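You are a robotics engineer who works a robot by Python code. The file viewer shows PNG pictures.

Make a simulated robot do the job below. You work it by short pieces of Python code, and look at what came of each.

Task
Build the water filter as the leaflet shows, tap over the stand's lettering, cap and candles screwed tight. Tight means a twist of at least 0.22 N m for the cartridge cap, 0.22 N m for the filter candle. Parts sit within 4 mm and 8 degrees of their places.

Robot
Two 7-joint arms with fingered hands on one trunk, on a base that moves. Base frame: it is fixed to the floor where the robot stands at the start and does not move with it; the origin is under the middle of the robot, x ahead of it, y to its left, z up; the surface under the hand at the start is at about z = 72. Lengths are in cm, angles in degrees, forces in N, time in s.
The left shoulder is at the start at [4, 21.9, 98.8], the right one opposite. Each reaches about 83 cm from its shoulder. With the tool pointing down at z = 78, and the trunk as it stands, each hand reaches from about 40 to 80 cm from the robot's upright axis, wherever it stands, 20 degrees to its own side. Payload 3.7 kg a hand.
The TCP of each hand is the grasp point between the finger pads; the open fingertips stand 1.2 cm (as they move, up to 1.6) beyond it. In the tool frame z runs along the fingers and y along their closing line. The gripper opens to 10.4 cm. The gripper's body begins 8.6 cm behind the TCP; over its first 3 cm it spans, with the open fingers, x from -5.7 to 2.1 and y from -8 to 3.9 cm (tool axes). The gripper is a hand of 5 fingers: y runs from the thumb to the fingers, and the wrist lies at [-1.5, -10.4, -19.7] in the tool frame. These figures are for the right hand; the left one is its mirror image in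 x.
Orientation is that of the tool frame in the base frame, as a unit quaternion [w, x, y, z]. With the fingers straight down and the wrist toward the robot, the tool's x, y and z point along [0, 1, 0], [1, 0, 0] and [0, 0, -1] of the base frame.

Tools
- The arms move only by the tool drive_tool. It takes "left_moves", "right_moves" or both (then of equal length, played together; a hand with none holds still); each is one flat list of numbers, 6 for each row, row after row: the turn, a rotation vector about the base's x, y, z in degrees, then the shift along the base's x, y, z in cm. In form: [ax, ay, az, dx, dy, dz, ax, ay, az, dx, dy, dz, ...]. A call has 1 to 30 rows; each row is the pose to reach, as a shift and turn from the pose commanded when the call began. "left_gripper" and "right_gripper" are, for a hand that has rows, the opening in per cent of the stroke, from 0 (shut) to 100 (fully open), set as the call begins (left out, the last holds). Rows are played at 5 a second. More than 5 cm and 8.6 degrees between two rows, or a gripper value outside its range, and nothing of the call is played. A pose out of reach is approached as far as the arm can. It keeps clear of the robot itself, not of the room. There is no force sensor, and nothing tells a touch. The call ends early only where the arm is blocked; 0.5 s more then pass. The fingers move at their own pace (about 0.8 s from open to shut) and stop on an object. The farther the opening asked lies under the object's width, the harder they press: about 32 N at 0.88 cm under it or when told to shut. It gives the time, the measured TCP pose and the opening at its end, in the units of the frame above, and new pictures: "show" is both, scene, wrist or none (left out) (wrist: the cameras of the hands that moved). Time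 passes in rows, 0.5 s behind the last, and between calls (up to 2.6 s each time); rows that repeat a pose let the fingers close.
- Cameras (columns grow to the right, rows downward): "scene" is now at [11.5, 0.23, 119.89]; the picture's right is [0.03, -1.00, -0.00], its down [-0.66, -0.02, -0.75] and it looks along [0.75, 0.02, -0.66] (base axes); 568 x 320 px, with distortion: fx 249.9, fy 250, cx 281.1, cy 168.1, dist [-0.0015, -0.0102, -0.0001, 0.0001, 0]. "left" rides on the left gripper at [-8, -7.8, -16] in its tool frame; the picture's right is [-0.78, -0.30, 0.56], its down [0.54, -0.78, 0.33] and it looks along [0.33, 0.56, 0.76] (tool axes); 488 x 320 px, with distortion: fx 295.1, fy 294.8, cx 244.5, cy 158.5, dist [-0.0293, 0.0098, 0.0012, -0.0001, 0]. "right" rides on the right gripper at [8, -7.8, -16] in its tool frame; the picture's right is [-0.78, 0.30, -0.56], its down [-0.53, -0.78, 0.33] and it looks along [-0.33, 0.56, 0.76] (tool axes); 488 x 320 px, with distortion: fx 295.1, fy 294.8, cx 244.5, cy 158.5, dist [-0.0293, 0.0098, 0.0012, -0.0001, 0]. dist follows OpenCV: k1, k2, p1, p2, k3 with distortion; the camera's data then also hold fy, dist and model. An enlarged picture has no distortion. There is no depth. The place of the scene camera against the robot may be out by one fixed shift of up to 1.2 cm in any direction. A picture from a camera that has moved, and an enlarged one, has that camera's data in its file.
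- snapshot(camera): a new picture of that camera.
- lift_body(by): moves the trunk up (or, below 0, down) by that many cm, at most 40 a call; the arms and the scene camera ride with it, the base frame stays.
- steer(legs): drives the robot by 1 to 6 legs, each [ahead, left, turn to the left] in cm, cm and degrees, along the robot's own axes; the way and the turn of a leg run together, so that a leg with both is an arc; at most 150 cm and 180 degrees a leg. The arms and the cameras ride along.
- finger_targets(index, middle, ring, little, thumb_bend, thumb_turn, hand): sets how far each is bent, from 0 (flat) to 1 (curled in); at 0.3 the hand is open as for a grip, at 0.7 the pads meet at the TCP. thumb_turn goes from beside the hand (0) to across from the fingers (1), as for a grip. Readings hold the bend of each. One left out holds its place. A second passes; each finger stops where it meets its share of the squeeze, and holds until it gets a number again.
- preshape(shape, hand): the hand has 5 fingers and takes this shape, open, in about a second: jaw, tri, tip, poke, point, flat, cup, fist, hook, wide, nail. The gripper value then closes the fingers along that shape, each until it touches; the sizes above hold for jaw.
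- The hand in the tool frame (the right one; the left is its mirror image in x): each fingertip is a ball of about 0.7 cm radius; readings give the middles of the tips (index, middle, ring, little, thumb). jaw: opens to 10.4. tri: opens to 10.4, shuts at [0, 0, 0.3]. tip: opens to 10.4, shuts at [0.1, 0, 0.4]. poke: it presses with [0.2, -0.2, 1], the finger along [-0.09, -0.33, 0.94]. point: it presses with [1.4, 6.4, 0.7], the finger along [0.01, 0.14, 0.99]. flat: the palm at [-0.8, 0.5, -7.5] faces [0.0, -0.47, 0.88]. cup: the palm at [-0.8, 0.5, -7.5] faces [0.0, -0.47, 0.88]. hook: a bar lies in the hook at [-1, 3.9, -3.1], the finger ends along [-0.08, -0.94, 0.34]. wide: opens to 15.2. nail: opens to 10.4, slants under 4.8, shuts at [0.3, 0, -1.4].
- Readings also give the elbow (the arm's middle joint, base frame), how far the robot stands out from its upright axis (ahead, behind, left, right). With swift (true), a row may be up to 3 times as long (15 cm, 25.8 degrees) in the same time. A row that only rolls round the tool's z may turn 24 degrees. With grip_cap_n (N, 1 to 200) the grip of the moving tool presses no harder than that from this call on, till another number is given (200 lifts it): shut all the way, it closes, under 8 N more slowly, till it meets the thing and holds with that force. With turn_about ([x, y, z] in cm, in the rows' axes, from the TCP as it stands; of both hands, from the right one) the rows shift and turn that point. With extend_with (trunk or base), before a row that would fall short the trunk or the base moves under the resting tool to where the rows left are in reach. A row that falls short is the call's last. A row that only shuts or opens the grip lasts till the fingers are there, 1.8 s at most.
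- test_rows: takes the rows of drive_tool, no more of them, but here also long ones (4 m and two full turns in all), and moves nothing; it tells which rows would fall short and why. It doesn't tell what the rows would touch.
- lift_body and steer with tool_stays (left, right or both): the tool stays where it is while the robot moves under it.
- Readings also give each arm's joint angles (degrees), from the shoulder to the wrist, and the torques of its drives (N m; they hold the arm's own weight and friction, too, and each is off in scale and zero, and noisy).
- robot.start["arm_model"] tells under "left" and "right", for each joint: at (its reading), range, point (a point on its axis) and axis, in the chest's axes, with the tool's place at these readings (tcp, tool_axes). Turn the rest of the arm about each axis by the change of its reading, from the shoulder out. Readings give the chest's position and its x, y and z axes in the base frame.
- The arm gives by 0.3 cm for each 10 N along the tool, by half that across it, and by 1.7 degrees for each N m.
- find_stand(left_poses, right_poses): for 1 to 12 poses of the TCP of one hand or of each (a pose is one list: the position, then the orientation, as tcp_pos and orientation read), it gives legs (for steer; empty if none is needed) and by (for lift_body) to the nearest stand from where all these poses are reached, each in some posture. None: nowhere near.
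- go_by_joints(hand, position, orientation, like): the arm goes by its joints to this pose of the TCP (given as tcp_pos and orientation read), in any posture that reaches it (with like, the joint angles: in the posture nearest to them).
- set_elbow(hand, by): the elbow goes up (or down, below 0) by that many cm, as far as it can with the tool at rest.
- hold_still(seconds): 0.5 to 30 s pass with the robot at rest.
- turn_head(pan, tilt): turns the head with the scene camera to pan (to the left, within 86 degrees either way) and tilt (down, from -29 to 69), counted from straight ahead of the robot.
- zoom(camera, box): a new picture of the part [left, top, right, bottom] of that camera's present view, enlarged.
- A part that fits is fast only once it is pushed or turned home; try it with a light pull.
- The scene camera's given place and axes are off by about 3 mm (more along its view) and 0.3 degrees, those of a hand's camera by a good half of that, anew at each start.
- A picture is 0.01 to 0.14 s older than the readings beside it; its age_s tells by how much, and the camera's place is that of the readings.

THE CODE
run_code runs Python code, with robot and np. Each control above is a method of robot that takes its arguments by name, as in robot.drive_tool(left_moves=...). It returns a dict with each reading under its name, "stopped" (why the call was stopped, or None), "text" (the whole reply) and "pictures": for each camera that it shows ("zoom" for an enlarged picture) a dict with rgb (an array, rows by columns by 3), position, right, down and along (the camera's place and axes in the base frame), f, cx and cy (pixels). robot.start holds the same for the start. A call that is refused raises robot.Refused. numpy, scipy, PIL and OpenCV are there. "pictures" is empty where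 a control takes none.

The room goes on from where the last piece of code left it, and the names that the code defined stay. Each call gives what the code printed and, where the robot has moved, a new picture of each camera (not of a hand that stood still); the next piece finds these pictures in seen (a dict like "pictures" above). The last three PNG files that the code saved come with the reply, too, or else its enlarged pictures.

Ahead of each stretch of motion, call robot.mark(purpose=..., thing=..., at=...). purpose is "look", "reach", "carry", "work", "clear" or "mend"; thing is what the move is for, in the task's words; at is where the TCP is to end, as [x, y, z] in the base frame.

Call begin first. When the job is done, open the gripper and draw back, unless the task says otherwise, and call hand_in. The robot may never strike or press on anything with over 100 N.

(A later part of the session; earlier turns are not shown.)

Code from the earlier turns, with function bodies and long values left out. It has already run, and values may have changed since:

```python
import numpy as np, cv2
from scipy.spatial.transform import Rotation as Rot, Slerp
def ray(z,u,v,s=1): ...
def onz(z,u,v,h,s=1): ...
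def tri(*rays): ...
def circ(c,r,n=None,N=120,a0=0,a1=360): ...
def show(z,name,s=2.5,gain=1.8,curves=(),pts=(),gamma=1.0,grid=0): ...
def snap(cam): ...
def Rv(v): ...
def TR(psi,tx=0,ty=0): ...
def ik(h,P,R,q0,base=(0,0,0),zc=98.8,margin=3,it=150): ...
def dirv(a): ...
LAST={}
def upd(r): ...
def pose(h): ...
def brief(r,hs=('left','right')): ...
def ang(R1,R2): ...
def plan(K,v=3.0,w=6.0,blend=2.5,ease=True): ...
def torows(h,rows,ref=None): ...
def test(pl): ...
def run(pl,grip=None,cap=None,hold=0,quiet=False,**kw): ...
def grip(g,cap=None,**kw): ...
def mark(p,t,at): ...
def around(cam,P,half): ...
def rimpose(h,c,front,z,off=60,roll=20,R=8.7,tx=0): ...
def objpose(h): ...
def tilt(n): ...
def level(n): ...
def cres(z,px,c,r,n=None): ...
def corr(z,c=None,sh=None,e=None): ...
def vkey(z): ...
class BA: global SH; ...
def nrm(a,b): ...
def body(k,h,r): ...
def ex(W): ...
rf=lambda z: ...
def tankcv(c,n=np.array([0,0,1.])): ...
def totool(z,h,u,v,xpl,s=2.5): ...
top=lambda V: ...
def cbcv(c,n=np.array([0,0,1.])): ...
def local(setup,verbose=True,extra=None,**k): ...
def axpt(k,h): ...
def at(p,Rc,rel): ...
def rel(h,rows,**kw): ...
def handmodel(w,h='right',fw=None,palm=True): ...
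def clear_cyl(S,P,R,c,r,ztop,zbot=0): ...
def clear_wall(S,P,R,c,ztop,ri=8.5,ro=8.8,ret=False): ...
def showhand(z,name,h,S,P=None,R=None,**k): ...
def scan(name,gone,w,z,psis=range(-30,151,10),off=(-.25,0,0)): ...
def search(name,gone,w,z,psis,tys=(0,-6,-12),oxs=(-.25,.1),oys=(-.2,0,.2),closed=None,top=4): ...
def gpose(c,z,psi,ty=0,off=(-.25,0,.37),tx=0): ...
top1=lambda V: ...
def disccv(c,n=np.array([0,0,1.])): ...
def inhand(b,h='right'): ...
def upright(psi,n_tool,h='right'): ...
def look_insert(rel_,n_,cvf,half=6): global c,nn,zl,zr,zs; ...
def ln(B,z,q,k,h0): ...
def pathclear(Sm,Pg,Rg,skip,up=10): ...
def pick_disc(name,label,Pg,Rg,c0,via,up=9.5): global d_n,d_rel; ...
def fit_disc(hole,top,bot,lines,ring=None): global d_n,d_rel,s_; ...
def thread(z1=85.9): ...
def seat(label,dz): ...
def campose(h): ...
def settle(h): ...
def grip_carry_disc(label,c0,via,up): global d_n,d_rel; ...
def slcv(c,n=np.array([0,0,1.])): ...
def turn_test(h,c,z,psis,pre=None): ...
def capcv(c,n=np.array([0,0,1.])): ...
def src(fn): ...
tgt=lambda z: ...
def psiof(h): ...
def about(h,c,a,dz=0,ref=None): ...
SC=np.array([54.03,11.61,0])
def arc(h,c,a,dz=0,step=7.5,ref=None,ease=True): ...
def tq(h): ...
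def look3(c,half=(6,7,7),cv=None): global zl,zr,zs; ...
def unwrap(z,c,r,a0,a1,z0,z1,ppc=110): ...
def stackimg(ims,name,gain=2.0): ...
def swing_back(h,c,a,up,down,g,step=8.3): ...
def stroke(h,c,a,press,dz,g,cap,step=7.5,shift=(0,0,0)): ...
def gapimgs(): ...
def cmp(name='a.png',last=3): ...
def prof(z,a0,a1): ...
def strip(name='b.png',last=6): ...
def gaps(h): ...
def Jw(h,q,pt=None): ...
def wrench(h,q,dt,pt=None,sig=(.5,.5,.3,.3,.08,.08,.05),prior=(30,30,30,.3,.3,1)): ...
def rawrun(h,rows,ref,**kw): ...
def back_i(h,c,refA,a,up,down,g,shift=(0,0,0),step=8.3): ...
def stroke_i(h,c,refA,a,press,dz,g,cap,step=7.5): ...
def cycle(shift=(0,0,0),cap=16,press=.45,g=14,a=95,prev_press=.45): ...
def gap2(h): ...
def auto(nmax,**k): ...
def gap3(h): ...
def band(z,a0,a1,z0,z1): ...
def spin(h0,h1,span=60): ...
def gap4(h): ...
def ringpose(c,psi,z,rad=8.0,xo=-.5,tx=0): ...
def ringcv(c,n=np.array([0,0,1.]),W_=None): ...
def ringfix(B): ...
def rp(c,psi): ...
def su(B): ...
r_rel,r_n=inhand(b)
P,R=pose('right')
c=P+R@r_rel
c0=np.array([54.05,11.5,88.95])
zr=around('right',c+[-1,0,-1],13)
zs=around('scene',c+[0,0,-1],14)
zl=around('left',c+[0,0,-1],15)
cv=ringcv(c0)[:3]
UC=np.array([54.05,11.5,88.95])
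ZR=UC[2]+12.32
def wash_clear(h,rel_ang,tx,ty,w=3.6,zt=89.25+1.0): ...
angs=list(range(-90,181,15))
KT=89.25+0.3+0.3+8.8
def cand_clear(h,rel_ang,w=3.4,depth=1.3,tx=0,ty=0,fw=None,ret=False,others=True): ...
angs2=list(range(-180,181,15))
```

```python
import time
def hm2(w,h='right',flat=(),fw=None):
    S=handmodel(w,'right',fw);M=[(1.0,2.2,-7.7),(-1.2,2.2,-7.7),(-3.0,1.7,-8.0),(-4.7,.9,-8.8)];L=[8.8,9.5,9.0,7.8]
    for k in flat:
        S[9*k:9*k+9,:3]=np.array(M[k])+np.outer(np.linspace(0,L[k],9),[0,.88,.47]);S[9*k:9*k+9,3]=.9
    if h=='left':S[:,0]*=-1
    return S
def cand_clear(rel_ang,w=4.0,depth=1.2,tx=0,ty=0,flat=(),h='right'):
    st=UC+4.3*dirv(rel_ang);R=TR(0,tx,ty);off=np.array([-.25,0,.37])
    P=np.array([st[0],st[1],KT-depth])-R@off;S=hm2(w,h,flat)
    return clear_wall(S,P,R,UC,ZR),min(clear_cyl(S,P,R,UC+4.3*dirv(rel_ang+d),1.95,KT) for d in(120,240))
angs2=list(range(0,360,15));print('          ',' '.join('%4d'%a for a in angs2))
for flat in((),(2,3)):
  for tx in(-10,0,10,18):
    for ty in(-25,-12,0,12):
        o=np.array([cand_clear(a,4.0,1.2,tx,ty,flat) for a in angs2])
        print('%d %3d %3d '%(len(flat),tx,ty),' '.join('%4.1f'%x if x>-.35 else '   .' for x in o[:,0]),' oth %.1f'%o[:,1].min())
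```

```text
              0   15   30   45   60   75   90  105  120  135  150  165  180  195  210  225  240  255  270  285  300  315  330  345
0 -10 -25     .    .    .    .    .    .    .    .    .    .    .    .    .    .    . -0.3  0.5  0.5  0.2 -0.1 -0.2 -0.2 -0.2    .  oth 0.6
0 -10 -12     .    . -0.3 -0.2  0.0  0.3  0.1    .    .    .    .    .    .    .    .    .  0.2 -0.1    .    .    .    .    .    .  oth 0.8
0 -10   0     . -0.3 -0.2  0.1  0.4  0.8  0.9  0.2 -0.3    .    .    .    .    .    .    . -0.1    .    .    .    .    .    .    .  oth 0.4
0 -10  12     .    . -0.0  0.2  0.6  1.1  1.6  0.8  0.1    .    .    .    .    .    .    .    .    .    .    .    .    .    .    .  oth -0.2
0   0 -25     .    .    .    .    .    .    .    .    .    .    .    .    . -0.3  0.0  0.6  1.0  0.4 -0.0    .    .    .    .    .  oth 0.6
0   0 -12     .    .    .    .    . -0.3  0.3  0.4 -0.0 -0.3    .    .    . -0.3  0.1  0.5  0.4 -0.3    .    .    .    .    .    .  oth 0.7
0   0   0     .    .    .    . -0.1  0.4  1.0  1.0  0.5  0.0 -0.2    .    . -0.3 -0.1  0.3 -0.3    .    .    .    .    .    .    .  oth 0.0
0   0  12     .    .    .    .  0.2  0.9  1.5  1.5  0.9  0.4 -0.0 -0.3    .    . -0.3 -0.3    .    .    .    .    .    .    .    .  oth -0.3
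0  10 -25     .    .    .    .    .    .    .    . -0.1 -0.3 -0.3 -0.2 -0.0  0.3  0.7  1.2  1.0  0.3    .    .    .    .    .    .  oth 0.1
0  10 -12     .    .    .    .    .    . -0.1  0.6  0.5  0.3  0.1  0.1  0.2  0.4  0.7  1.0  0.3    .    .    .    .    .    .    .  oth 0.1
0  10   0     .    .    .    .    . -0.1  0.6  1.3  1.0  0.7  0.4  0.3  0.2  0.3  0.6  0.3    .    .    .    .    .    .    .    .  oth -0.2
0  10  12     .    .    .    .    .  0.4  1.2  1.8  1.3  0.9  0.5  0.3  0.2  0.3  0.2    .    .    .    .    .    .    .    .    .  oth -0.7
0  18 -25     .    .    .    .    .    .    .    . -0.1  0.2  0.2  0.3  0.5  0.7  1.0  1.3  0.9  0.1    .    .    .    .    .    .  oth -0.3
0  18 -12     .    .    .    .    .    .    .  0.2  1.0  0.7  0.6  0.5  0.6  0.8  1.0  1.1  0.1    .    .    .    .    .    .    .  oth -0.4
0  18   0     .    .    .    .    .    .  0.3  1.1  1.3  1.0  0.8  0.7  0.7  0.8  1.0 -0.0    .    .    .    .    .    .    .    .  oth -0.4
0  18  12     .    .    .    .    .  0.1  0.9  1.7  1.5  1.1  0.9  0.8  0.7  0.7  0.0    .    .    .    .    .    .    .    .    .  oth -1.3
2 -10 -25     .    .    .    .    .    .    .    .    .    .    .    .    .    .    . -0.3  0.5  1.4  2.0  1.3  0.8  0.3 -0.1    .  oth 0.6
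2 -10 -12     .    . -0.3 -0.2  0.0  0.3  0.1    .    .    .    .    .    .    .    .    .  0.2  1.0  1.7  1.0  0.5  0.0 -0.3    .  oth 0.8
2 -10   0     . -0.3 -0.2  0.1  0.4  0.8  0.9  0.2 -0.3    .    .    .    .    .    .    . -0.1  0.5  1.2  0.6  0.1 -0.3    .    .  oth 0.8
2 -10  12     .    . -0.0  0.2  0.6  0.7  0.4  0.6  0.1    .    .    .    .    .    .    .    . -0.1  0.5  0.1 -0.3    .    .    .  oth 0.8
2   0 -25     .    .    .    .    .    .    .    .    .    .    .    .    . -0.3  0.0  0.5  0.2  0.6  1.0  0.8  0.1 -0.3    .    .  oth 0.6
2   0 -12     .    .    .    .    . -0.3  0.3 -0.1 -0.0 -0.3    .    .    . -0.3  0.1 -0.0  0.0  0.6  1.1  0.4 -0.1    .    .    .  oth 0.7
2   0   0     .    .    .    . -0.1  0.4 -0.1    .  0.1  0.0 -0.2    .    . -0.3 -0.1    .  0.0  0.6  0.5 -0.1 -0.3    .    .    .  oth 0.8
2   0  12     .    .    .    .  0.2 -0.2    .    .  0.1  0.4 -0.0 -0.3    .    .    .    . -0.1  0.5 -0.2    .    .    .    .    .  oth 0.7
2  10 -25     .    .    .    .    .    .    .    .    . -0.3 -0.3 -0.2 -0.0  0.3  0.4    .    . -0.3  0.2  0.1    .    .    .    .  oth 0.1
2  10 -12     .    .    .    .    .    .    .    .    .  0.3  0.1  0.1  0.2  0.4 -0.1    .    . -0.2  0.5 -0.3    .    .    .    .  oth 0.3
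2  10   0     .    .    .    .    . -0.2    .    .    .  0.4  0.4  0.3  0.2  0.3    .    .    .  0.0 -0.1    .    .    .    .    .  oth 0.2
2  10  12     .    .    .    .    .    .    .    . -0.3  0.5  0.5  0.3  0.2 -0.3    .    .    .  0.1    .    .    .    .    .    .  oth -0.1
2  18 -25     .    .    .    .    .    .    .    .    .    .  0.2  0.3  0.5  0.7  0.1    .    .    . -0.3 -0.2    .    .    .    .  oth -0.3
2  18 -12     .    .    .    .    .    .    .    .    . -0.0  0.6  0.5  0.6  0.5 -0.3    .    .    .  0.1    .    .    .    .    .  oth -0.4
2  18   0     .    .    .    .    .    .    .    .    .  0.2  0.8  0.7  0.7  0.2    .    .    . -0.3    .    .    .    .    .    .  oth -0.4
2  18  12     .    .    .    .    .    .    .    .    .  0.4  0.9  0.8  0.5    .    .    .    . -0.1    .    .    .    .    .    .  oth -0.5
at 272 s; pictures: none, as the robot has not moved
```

```python
print({k:v for k,v in LAST.items() if 'stands' in k or 'out' in k or 'elbow' in k})
u=np.array([.970,-.242]);v=np.array([.242,.970])
SA,SB,SCc=[UC+4.3*dirv(a) for a in(119,239,359)]
qR=np.array(LAST['right_joint angles']);qL=np.array(LAST['left_joint angles']);print(qL)
def yawrange(h,c,z,base,zc,tx,ty,p0,q0,lim=(-170,170)):
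    def Pz(p):
        R=TR(p,tx,ty);return np.array([c[0],c[1],z])-R@np.array([-.25 if h=='right' else .25,0,.37]),R
    q=q0.copy()
    for _ in range(2): q,e=ik(h,*Pz(p0),q,base,zc,margin=2)
    if e>.1: return None
    out=[]
    for s in(-1,1):
        qq=q.copy();p=p0
        while lim[0]<p+s*6<lim[1]:
            q2,e=ik(h,*Pz(p+s*6),qq,base,zc,margin=2,it=40)
            if e>.1 or np.abs(q2-qq).max()>25:break
            qq=q2;p+=s*6
        out.append(p)
    return out
t0=time.time()
for vv,hd in((35,-14),(45,-14),(45,-30),(55,-30)):
  for zc in(104,112):
    b_=(*(7*u+vv*v),hd)
    print(np.round(b_),zc,'wC',yawrange('right',SCc,90.5,b_,zc,-3,10,0,qR),'wB',yawrange('right',SB,90.5,b_,zc,12,10,50,qR),'kA',yawrange('right',SA,97.5,b_,zc,10,0,0,qR),'kB',yawrange('right',SB,97.5,b_,zc,10,0,50,qR),'kC',yawrange('right',SCc,97.5,b_,zc,-10,-20,50,qR),'pick w3',yawrange('right',[47,-16.1],73.6,b_,zc,0,0,-20,qR),'k3',yawrange('right',[53,-32.6],80.2,b_,zc,0,0,-30,qR))
print(time.time()-t0)
```

```text
{'left_elbow': [33.74, 43.85, 97.89], 'right_elbow': [32.45, -29.0, 107.4], 'stands out': [51.6, 42.8, 59.0, 27.2], "left joints allow a turn about the tool's z of": [20.0, -220.0], "right joints allow a turn about the tool's z of": [70.0, -100.0]}
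[  81.1   66.2  -48.2   69.8  111.1 -107.   -62.5]
[ 15.  32. -14.] 104 wC [-132, 168] wB [-100, 164] kA [-138, 168] kB [-142, 164] kC [-94, 152] pick w3 [-146, 166] k3 [-156, 48]
[ 15.  32. -14.] 112 wC [-96, 168] wB [-94, 164] kA [-132, 168] kB [-136, 164] kC [-106, 164] pick w3 [-152, 166] k3 [-150, 42]
[ 18.  42. -14.] 104 wC [-132, 168] wB [-112, 164] kA [-138, 168] kB [-142, 164] kC [-106, 146] pick w3 [-164, 148] k3 [-132, 6]
[ 18.  42. -14.] 112 wC [-108, 168] wB [-112, 164] kA [-132, 168] kB [-136, 164] kC [-118, 158] pick w3 [-164, 136] k3 [-126, 0]
[ 18.  42. -30.] 104 wC [-156, 108] wB [-124, 164] kA [-156, 168] kB [-160, 164] kC [-100, 128] pick w3 [-164, 82] k3 [-96, -18]
[ 18.  42. -30.] 112 wC [-126, 120] wB [-118, 164] kA [-150, 168] kB [-154, 164] kC [-106, 134] pick w3 [-164, 64] k3 [-90, -30]
[ 20.  52. -30.] 104 wC [-168, 96] wB [-148, 164] kA [-162, 168] kB [-166, 164] kC [-106, 116] pick w3 [-158, 34] k3 None
[ 20.  52. -30.] 112 wC [-156, 102] wB [-136, 164] kA [-156, 168] kB [-166, 164] kC [-118, 122] pick w3 [-146, 22] k3 None
7.626912593841553
at 272 s; pictures: none, as the robot has not moved
```

```python
import re
def virt(poses,base,zc):
    b0=LAST['robot x, y, heading'];Q=Rv([0,0,b0[2]-base[2]]);z0=LAST['chest position'][2]
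    return [(np.array([b0[0],b0[1],z0])+Q@(np.array(P,float)-np.array([base[0],base[1],zc])),Q@R) for P,R in poses]
def vtest(K,base,zc):
    t=robot.test_rows(**{h+'_moves':torows(h,virt(K[h],base,zc)) for h in K})['text'];out={}
    for h in K:
        m=re.search(h+r' hand would fall short: row ([\d, ]+)\(([^;]*;[^;]*)',t)
        out[h]=([int(x) for x in re.findall(r'\d+',m.group(1))],m.group(2)) if m else ([],'')
    return out
def tp(h,c,z,p,tx=0,ty=0):
    R=TR(p,tx,ty if h=='right' else -ty);return np.array([c[0],c[1],z])-R@np.array([-.25 if h=='right' else .25,0,.37]),R
def vrange(h,c,z,base,zc,tx,ty,p0,step=7,n=22):
    out=[]
    for s in(-1,1):
        ps=[p0+s*step*i for i in range(n)]
        bad,why=vtest({h:[tp(h,c,z,p,tx,ty) for p in ps]},base,zc)[h]
        out.append(ps[-1] if not bad else (ps[bad[0]-2] if bad[0]>1 else None))
    return out
b0=LAST['robot x, y, heading']
print(vrange('right',SC,86.2,b0,98.8,0,0,45),yawrange('right',SC,86.2,b0,98.8,0,0,45,qR))
t0=time.time()
for vv,hd in((25,-14),(35,-14),(45,-14),(40,-28)):
  for zc in(104,112):
    b_=(*(7*u+vv*v),hd)
    print(np.round(b_),zc,'wC',vrange('right',SCc,90.5,b_,zc,-3,10,10),'wB',vrange('right',SB,90.5,b_,zc,12,10,40),'kA',vrange('right',SA,97.5,b_,zc,10,0,20),'kB',vrange('right',SB,97.5,b_,zc,10,0,40),'kC',vrange('right',SCc,97.5,b_,zc,-10,-20,50),'pick w3',vrange('right',[47,-16.1],73.6,b_,zc,0,0,-10),'k3',vrange('right',[53,-32.6],80.2,b_,zc,0,0,-30))
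print(time.time()-t0)
```

```text
[-4, 101] [3, 93]
[ 13.  23. -14.] 104 wC [-130, 150] wB [-107, 187] kA [-127, 167] kB [-107, 187] kC [-69, 162] pick w3 [-129, 137] k3 [-135, 89]
[ 13.  23. -14.] 112 wC [-123, 157] wB [-107, 187] kA [-127, 167] kB [-107, 187] kC [-83, 169] pick w3 [-136, 137] k3 [-135, 82]
[ 15.  32. -14.] 104 wC [-137, 157] wB [-107, 187] kA [-127, 167] kB [-107, 187] kC [-97, 162] pick w3 [-136, 137] k3 [-135, 47]
[ 15.  32. -14.] 112 wC [-102, 157] wB [-107, 187] kA [-127, 167] kB [-107, 187] kC [-97, 176] pick w3 [-136, 137] k3 [-135, 40]
[ 18.  42. -14.] 104 wC [-137, 157] wB [-107, 187] kA [-127, 167] kB [-107, 187] kC [-97, 148] pick w3 [-136, 137] k3 [-135, 5]
[ 18.  42. -14.] 112 wC [-116, 157] wB [-107, 187] kA [-127, 167] kB [-107, 187] kC [-97, 169] pick w3 [-136, 137] k3 [-128, 5]
[ 16.  37. -28.] 104 wC [-137, 122] wB [-107, 187] kA [-127, 167] kB [-107, 187] kC [-97, 141] pick w3 [-150, 137] k3 [-121, 12]
[ 16.  37. -28.] 112 wC [-137, 136] wB [-107, 187] kA [-127, 167] kB [-107, 187] kC [-97, 148] pick w3 [-150, 102] k3 [-114, 5]
44.969322681427
at 272 s; pictures: scene
```

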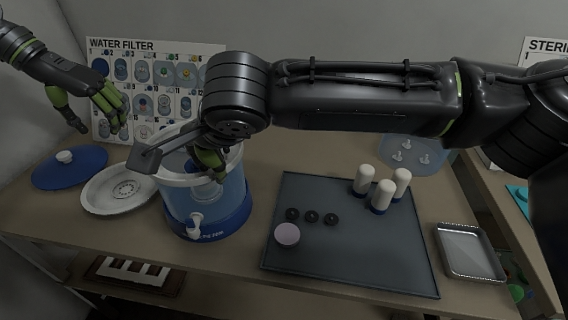

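```python
U0=np.array([68.7,-44.3,72.1])
zs=around('scene',U0+[0,0,5],16);zl=around('left',U0+[0,0,3],16)
cv=[circ(U0,8.8),circ(U0+[0,0,12.32],8.8)]
show(zs,'a.png',curves=cv,pts=[[67.5,-40.0,74.93],[65.6,-47.1,75],[73,-45.3,74.9]]);show(zl,'b.png',curves=cv,pts=[[67.5,-40.0,74.93],[65.6,-47.1,75],[73,-45.3,74.9]])
for b_ in((3.87,-.94,-26),(5.5,-6,-26),(5.5,-10,-24),(4.5,-13,-20)):
  for zc in(98.8,):
    fr=np.degrees(np.arctan2(b_[1]-U0[1],b_[0]-U0[0]))
    K={h:[rimpose(h,U0,fr,z,65) for z in(95,88,81,88,96)] for h in('left','right')}
    print(b_,round(fr),vtest(K,b_,zc))
```

```text
(3.87, -0.94, -26) 146 {'left': ([1, 2, 3, 4, 5], 'row 1: the arm is stretched; short by 9.1 cm and 3.0 degrees'), 'right': ([], '')}
(5.5, -6, -26) 149 {'left': ([1, 5], 'row 1: the arm is stretched; short by 0.6 cm and 0.0 degrees'), 'right': ([], '')}
(5.5, -10, -24) 152 {'left': ([], ''), 'right': ([], '')}
(4.5, -13, -20) 154 {'left': ([], ''), 'right': ([], '')}
at 272 s; pictures: scene, a.png, b.png
```

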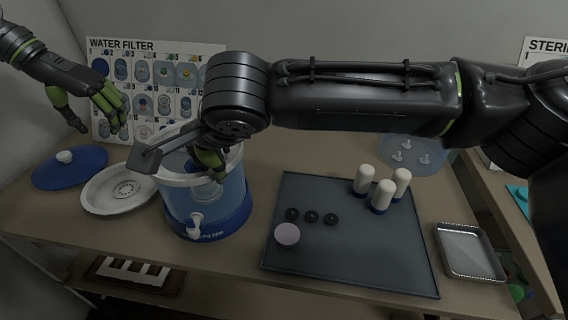

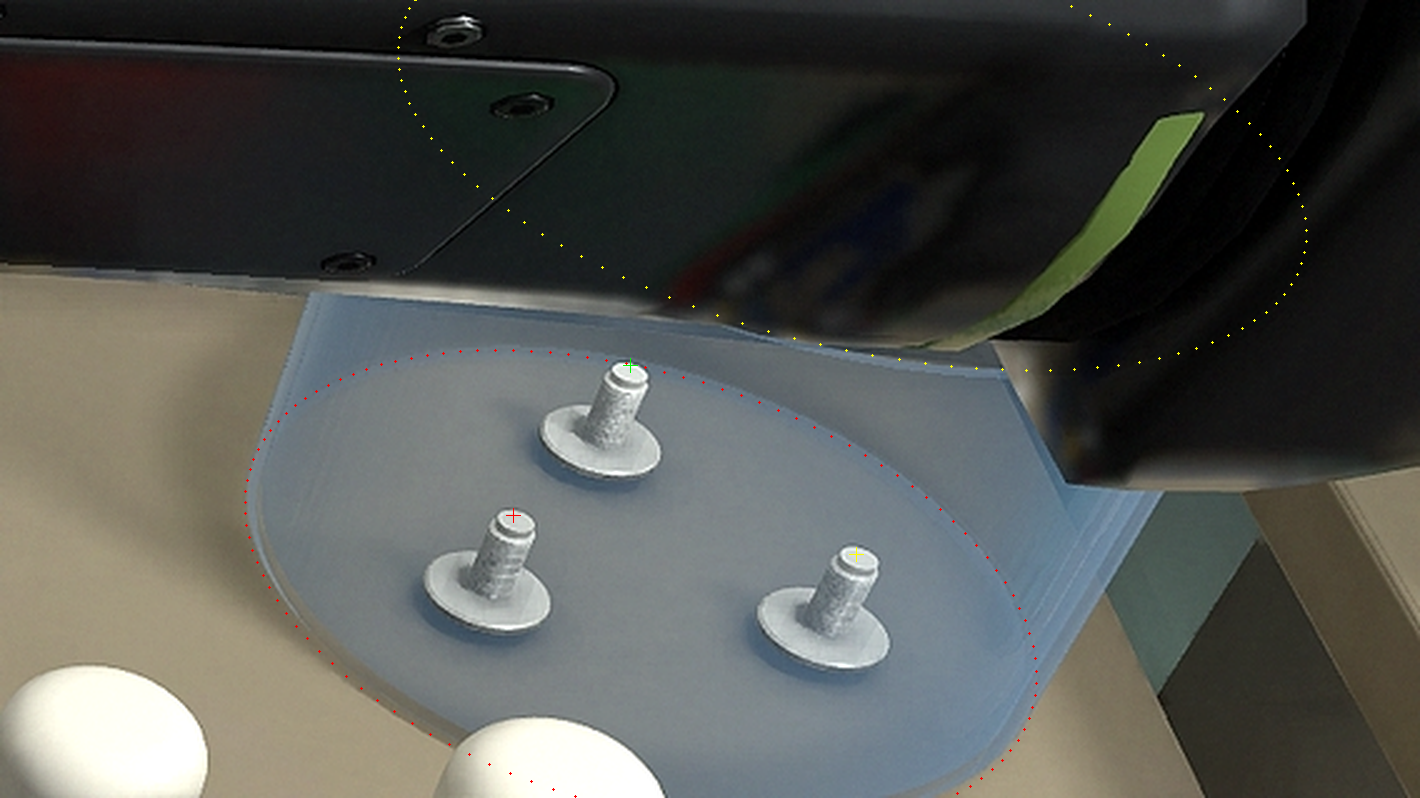

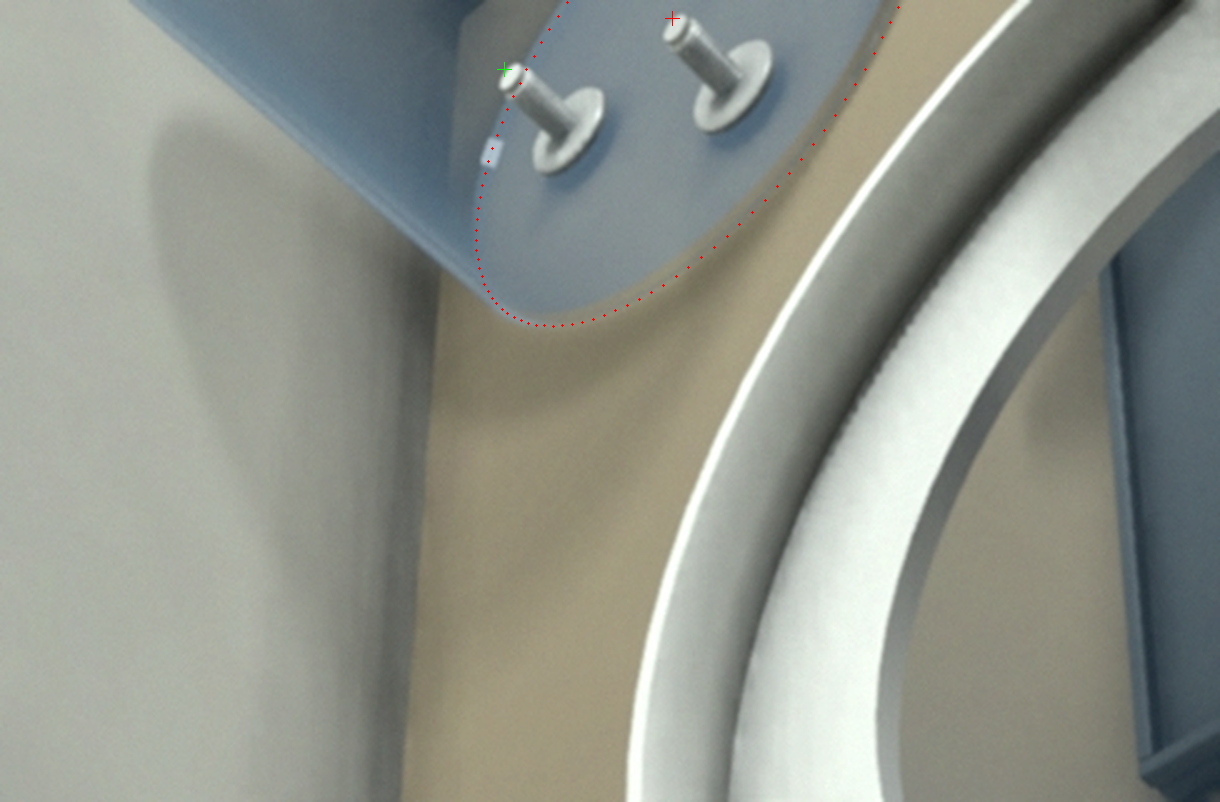

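```python
for k in('s1','s2','s3','H1','H2','H3','full'):
    z=globals()[k];print(k,z.get('cam'),np.round(z['position'],1),np.round(z['along'],2),z['f'],z['rgb'].shape)
z0=dict(robot.start['pictures']['scene']);z0['cam']='scene';z0['hd']=0;z0=corr(z0)
show(z0,'a.png');zn=snap('scene');show(zn,'b.png')
```

```text
s1 scene [ 11.   -0.2 120. ] [ 0.75  0.02 -0.66] 526.7 (319, 568, 3)
s2 scene [ 11.   -0.2 120. ] [ 0.75  0.02 -0.66] 753.8 (319, 568, 3)
s3 scene [ 11.   -0.2 120. ] [ 0.75  0.02 -0.66] 542.2 (319, 568, 3)
H1 scene [ 14.7  -2.6 119.8] [ 0.73 -0.05 -0.68] 604.5 (319, 568, 3)
H2 right [ 44.4 -27.5 111.2] [ 0.73 -0.07 -0.68] 404.2 (321, 488, 3)
H3 scene [ 14.8  -2.6 119.7] [ 0.73 -0.05 -0.68] 662.6 (319, 568, 3)
full scene [ 11.   -0.2 120. ] [ 0.75  0.02 -0.66] 249.9 (320, 568, 3)
at 272 s; pictures: a.png, b.png
```

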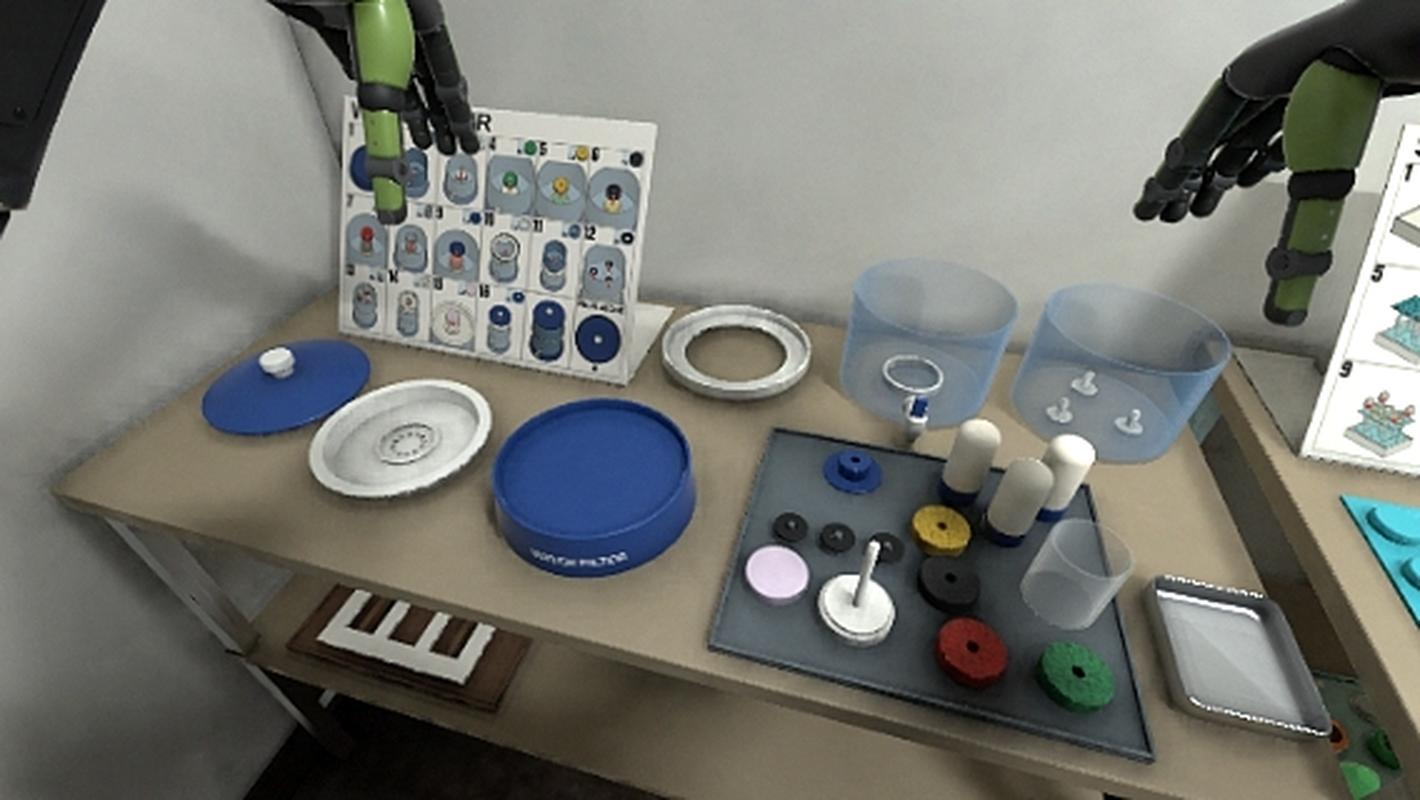

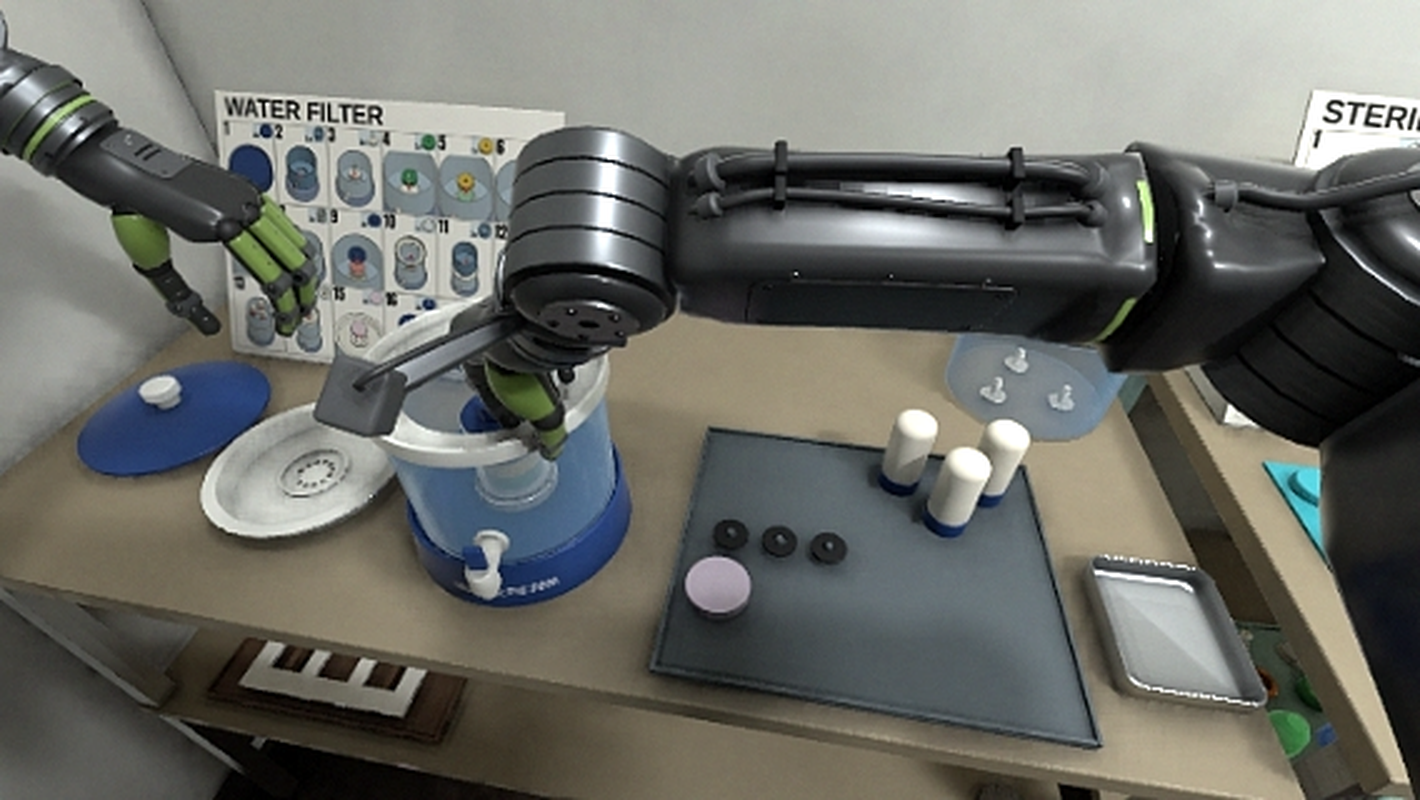

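```python
uv=lambda p:np.round([p[:2]@u,p[:2]@v,p[2]],1)
for nm,a,b_ in(('lf2 top',(1404,127),(1312,91)),('lf2 bottom',(1300,455),(1229,420)),('mat',(1341,496),(1263,461)),('lf1 top right',(657,124),(565,113)),('lf1 top left',(346,96),(215,91))):
    p,e=tri(ray(z0,*a,2.5),ray(zn,*b_,2.5));print(nm,np.round(p,1),uv(p),np.round(e,2))
for h in(72.1,76,80): print(h,onz(z0,1300,455,h,2.5),uv(onz(z0,1300,455,h,2.5)))
print('table corners',uv(onz(z0,50,490,72.1,2.5)),uv(onz(z0,338,290,72.1,2.5)),uv(onz(z0,1186,425,72.1,2.5)))
print('left wall foot',uv(onz(z0,245,797,0,2.5)),uv(onz(z0,300,728,0,2.5)),uv(onz(zn,215,797,0,2.5)))
for q in((290,10),(320,100),(338,160)):
    o,d=ray(z0,*q,2.5);t=(88.5-o[:2]@u)/(d[:2]@u);print('room corner',uv(o+t*d))
```

```text
lf2 top [ 73.  -62.9 103.6] [ 86.1 -43.4 103.6] [0.08 0.08]
lf2 bottom [ 56.4 -57.7  77.7] [ 68.6 -42.3  77.7] [0.27 0.27]
mat [ 51.5 -58.4  77.1] [ 64.1 -44.2  77.1] [0.01 0.01]
lf1 top right [84.7  7.  98.9] [80.5 27.3 98.9] [0.07 0.07]
lf1 top left [ 90.2  44.2 100.2] [ 76.8  64.7 100.2] [0. 0.]
72.1 [ 62.27 -64.9   72.1 ] [ 76.1 -47.9  72.1]
76 [ 58.08 -59.61  76.  ] [ 70.8 -43.8  76. ]
80 [ 53.79 -54.19  80.  ] [ 65.3 -39.5  80. ]
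table corners [34.3 79.3 72.1] [77.3 78.8 72.1] [ 78.2 -36.9  72.1]
left wall foot [25.9 88.7  0. ] [38.4 88.   0. ] [33.9 88.8 -0. ]
room corner [ 88.5  80.2 106.9]
room corner [88.5 80.5 96. ]
room corner [88.5 81.2 87.6]
at 272 s; pictures: none, as the robot has not moved
```

```python
B1=(4.3,-11.5,-22.)
fr=float(np.degrees(np.arctan2(B1[1]-U0[1],B1[0]-U0[0])));print(fr,uv(np.array([*B1[:2],0])))
print(vtest({h:[rimpose(h,U0,fr,z,65) for z in(90,81,88,96)] for h in('left','right')},B1,98.8))
HV={h:virt([rimpose(h,U0,fr,89.5,65)],B1,LAST['chest position'][2])[0] for h in('left','right')}
print(HV['left'][0],HV['right'][0])
P,R=pose('right');Pl,Rl=pose('left')
def mid(Ra,Rb,t): return Slerp([0,1],Rot.from_matrix(np.array([Ra,Rb])))(t).as_matrix()
K={'right':[(P+[0,0,.5],R),(P+[-.3,-.3,5],R),(np.array([50,-8,96.]),mid(R,HV['right'][1],.3)),(np.array([57,-21,94.]),mid(R,HV['right'][1],.7)),HV['right']],
   'left':[(Pl+[0,0,.3],Rl),(Pl+[0,-1,3.5],Rl),(np.array([58,19,97.]),mid(Rl,HV['left'][1],.3)),(np.array([62,0,96.]),mid(Rl,HV['left'][1],.7)),HV['left']]}
pl=plan(K,v=[.3,2,3.8,3.8,3.2],w=6,blend=2.5);print(test(pl)[:300],len(pl['left']))
for (p,q),(pl_,ql) in zip(pl['right'],pl['left']):
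    Sr=handmodel(5.0,'right');Sl=handmodel(4.4,'left');Xr=p+Sr[:,:3]@q.T;Xl=pl_+Sl[:,:3]@ql.T
    dd=(np.linalg.norm(Xr[:,None]-Xl[None],axis=2)-Sr[:,3][:,None]-Sl[:,3][None]).min()
    print(np.round(p),np.round(pl_),'R ring %.1f L ring %.1f hands %.1f'%(clear_wall(Sr,p,q,UC,90.15,9.1,9.43),clear_cyl(Sl,pl_,ql,UC,9.43,90.15),dd))
```

```text
153.00949293366511 [  7.  -10.1   0. ]
{'left': ([], ''), 'right': ([], '')}
[ 71.32 -15.69  89.5 ] [ 66.22 -30.61  89.5 ]
every row is in reach
left fingertips at the last pose, as now bent (base frame): [[71.3, -18.8, 89.0], [72.8, -18.5, 89.5], [74.3, -18.6, 90.5], [75.3, -18.7, 92.1], [71.2, -12.8, 89.3]]
right fingertips at the last pose, as now bent (base frame): [[67.0, -28.9, 88.9], [68.1, -30.1, 89.5], [69.2, - 22
[48.  7. 89.] [58. 30. 92.] R ring 0.8 L ring 5.4 hands 15.3
[48.  7. 89.] [58. 30. 92.] R ring 0.8 L ring 5.5 hands 15.3
[47.  7. 90.] [58. 30. 93.] R ring 0.9 L ring 5.6 hands 15.2
[47.  7. 91.] [58. 30. 94.] R ring 1.1 L ring 6.0 hands 15.0
[47.  6. 93.] [58. 29. 95.] R ring 2.5 L ring 6.1 hands 14.9
[48.  4. 94.] [58. 27. 96.] R ring 3.7 L ring 5.5 hands 15.2
[48.  0. 95.] [58. 25. 96.] R ring 3.6 L ring 5.0 hands 15.8
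[49. -3. 95.] [58. 22. 96.] R ring 4.9 L ring 5.1 hands 16.6
[50. -7. 96.] [58. 20. 97.] R ring 7.3 L ring 5.4 hands 16.9
[ 51. -10.  96.] [59. 16. 97.] R ring 9.6 L ring 5.4 hands 16.5
[ 52. -12.  95.] [59. 13. 97.] R ring 11.5 L ring 5.3 hands 15.4
[ 54. -15.  95.] [60.  9. 96.] R ring 13.6 L ring 5.0 hands 14.1
[ 55. -17.  95.] [61.  6. 96.] R ring 15.9 L ring 5.0 hands 12.8
[ 56. -20.  94.] [62.  2. 96.] R ring 18.2 L ring 4.7 hands 11.5
[ 58. -22.  94.] [63. -1. 95.] R ring 20.2 L ring 5.1 hands 10.3
[ 59. -23.  93.] [64. -4. 94.] R ring 21.8 L ring 6.6 hands 9.2
[ 61. -25.  92.] [66. -6. 93.] R ring 23.3 L ring 8.8 hands 8.2
[ 62. -26.  91.] [67. -9. 92.] R ring 25.0 L ring 11.0 hands 7.1
[ 64. -28.  91.] [ 69. -11.  91.] R ring 26.7 L ring 13.5 hands 6.1
[ 65. -29.  90.] [ 70. -14.  90.] R ring 28.4 L ring 13.9 hands 5.1
[ 66. -30.  90.] [ 71. -15.  90.] R ring 29.4 L ring 14.2 hands 4.5
[ 66. -31.  90.] [ 71. -16.  90.] R ring 29.7 L ring 14.4 hands 4.3
at 272 s; pictures: scene
```

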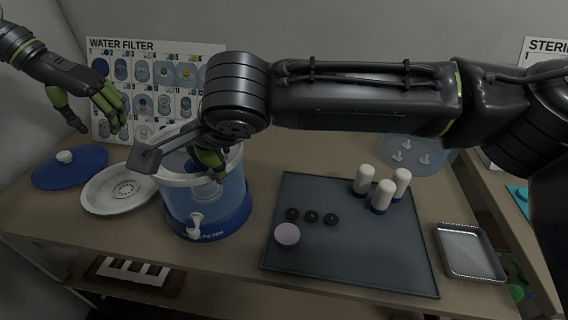

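```python
mark('clear','white ring',P+[0,0,5])
r=grip({'right':48})
mark('reach','upper tank',rimpose('right',U0,fr,81,65)[0])
pl=plan({h:K[h][1:] for h in K},v=[1.8,3.8,3.8,3.2],w=6,blend=2.5)
r=run(pl,grip={'left':48});print(LAST['stands out'])
zs=around('scene',np.array([54,11.5,86.]),15);show(zs,'a.png',curves=ringcv(UC)[:3],gain=1.5)
zs_ring=zs
```

```text
t 273.6 stopped None base [3.87, -0.94, -13.9] chest [4.05, -0.7, 98.84]
  right [47.4   7.09 88.99] z [ 0.13 -0.05 -0.99] psi 40.5 w 4.97 bend [0.51, 0.5, 0.51, 0.51, 0.51, 1.0] q [105.2, 0.6, -87.5, 98.0, 70.6, -66.1, 48.8]
t 278.9 stopped None base [3.87, -0.94, -13.9] chest [4.19, -1.01, 98.64]
  right [ 66.24 -30.49  89.25] z [ 0.25 -0.24 -0.94] psi 46.0 w 4.98 bend [0.51, 0.5, 0.51, 0.51, 0.51, 1.0] q [95.9, 27.3, -80.5, 61.7, 89.4, -61.8, -32.2]
  left [ 71.54 -15.75  89.58] z [ 0.34  0.04 -0.94] psi -84.1 w 4.9 bend [0.51, 0.51, 0.51, 0.51, 0.52, 1.0] q [90.8, 6.0, -62.0, 41.8, 78.1, -68.5, -44.4]
[74.6, 42.7, 31.2, 41.8]
at 279 s; pictures: scene, right, left, a.png
```

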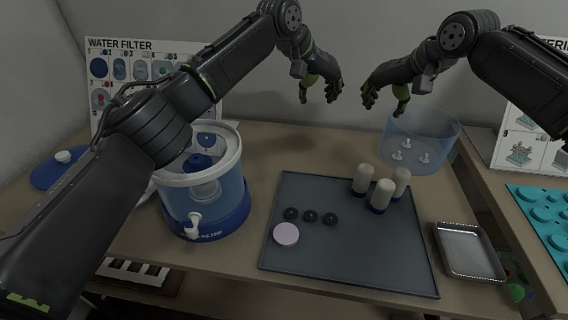

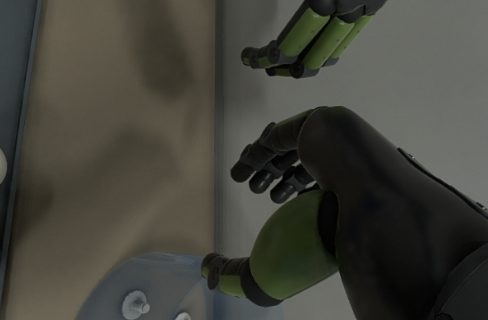

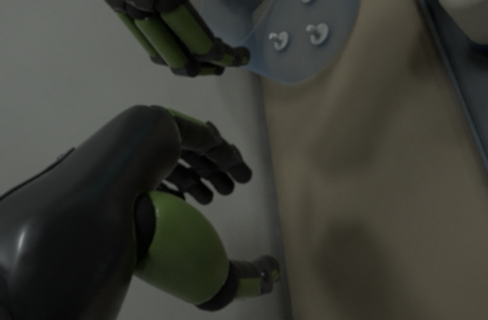

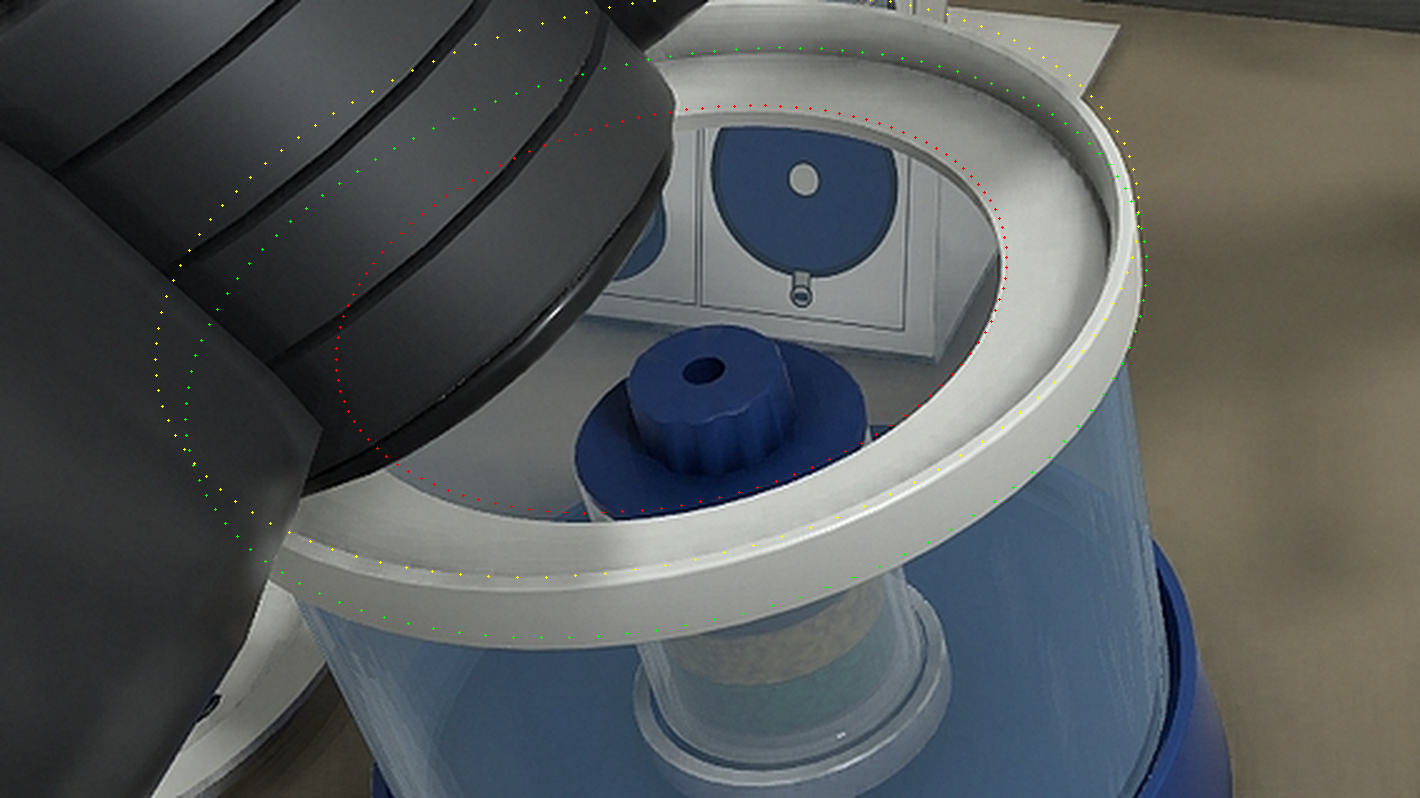

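```python
print(LAST['right_elbow'],LAST['left_elbow'])
mark('look','upper tank',pose('right')[0])
r=upd(robot.turn_head(pan=-15,tilt=40));zn=snap('scene');show(zn,'a.png')
```

```text
[27.2, -42.4, 102.12] [44.09, 13.04, 100.24]
at 280 s; pictures: scene, a.png
```

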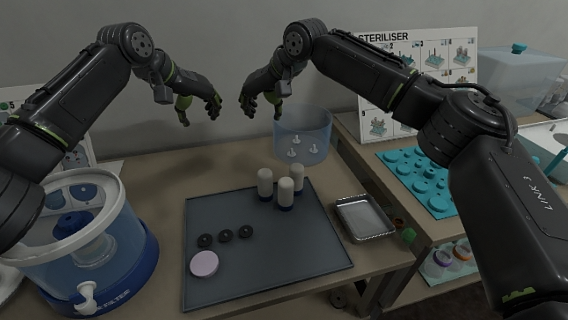

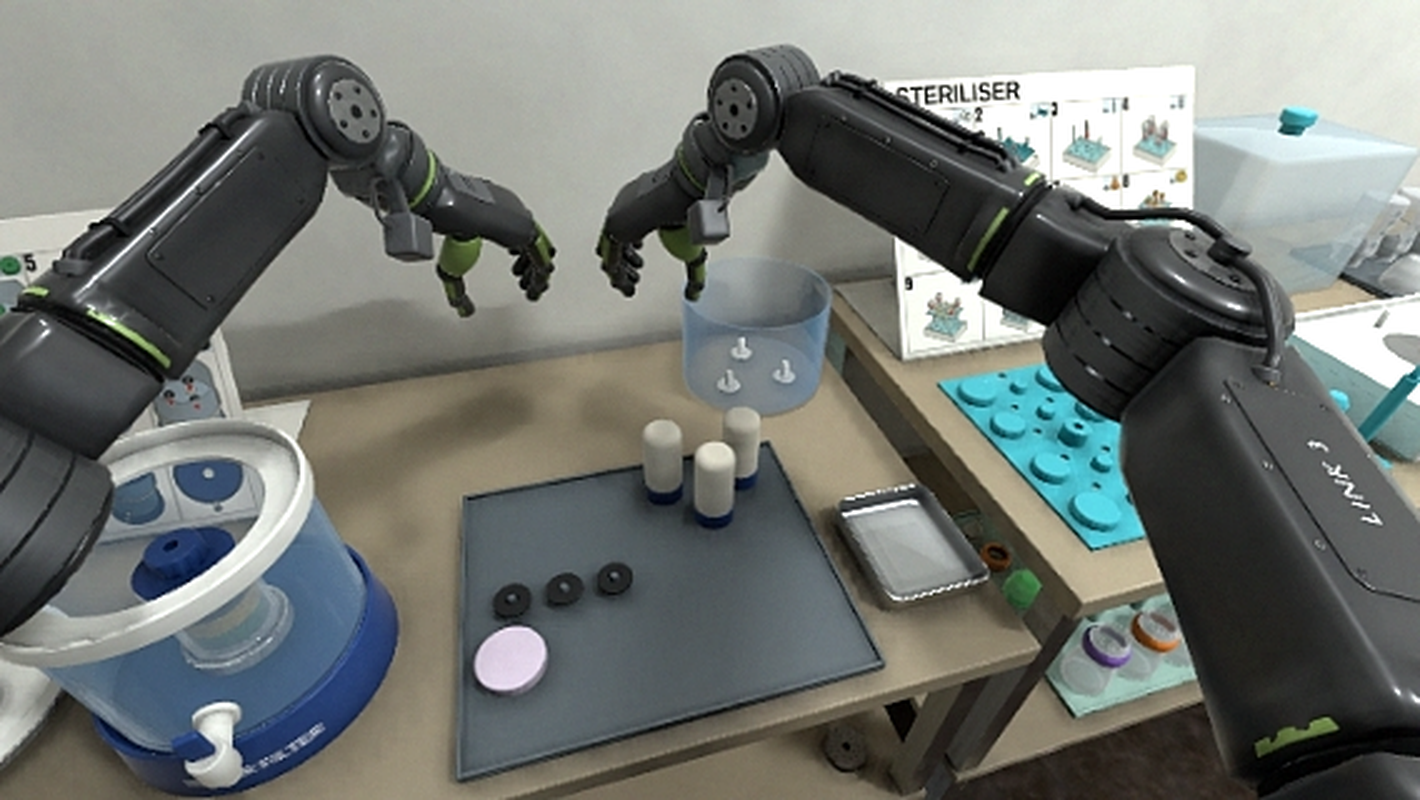

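```python
def leg(to):
    b0=LAST['robot x, y, heading'];dh=to[2]-b0[2];d=Rv([0,0,-(b0[2]+dh/2)])@np.array([to[0]-b0[0],to[1]-b0[1],0])
    k=1 if abs(dh)<1e-3 else np.radians(dh)/2/np.sin(np.radians(dh)/2)
    return [float(d[0]*k),float(d[1]*k),float(dh)]
print(leg(B1))
mark('reach','upper tank',rimpose('right',U0,fr,81,65)[0])
r=upd(robot.steer(legs=[leg(B1)]));brief(r);print(r['text'][:200])
zs=around('scene',U0+[0,0,7],17);zl=around('left',U0+[0,0,6],16);zr=around('right',U0+[0,0,6],16)
cv=[circ(U0,8.8),circ(U0+[0,0,12.32],8.8)];ST0=[[67.5,-40.0,74.8],[65.6,-47.1,74.8],[72.8,-45.3,74.8]]
for z,nm in((zr,'a'),(zs,'b'),(zl,'c')): show(z,nm+'.png',curves=cv,pts=ST0)
```

```text
[3.666576586227547, -9.921740551121115, -8.1]
t 281.9 stopped None base [4.2, -11.54, -22.2] chest [4.52, -11.61, 98.61]
  left [ 68.99 -35.69  89.65] z [ 0.35 -0.01 -0.94] psi -92.3 w 4.9 bend [0.51, 0.51, 0.51, 0.51, 0.52, 1.0] q [90.8, 6.0, -62.1, 42.2, 77.9, -68.4, -44.4]
  right [ 61.59 -49.7   89.43] z [ 0.21 -0.27 -0.94] psi 37.8 w 4.98 bend [0.51, 0.5, 0.51, 0.51, 0.51, 1.0] q [95.9, 27.3, -80.5, 61.8, 89.5, -61.8, -32.2]
t: 281.9
left_tcp_pos: [68.99, -35.69, 89.65]
left_orientation: [0.003, 0.984, -0.02, 0.176]
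left_gripper_width: 4.9
left_shape: jaw
left_bend: [0.51, 0.51, 0.51, 0.51, 0.52, 1.0]
left_fingertips: [[-
at 282 s; pictures: scene, right, left, a.png, b.png, c.png
```

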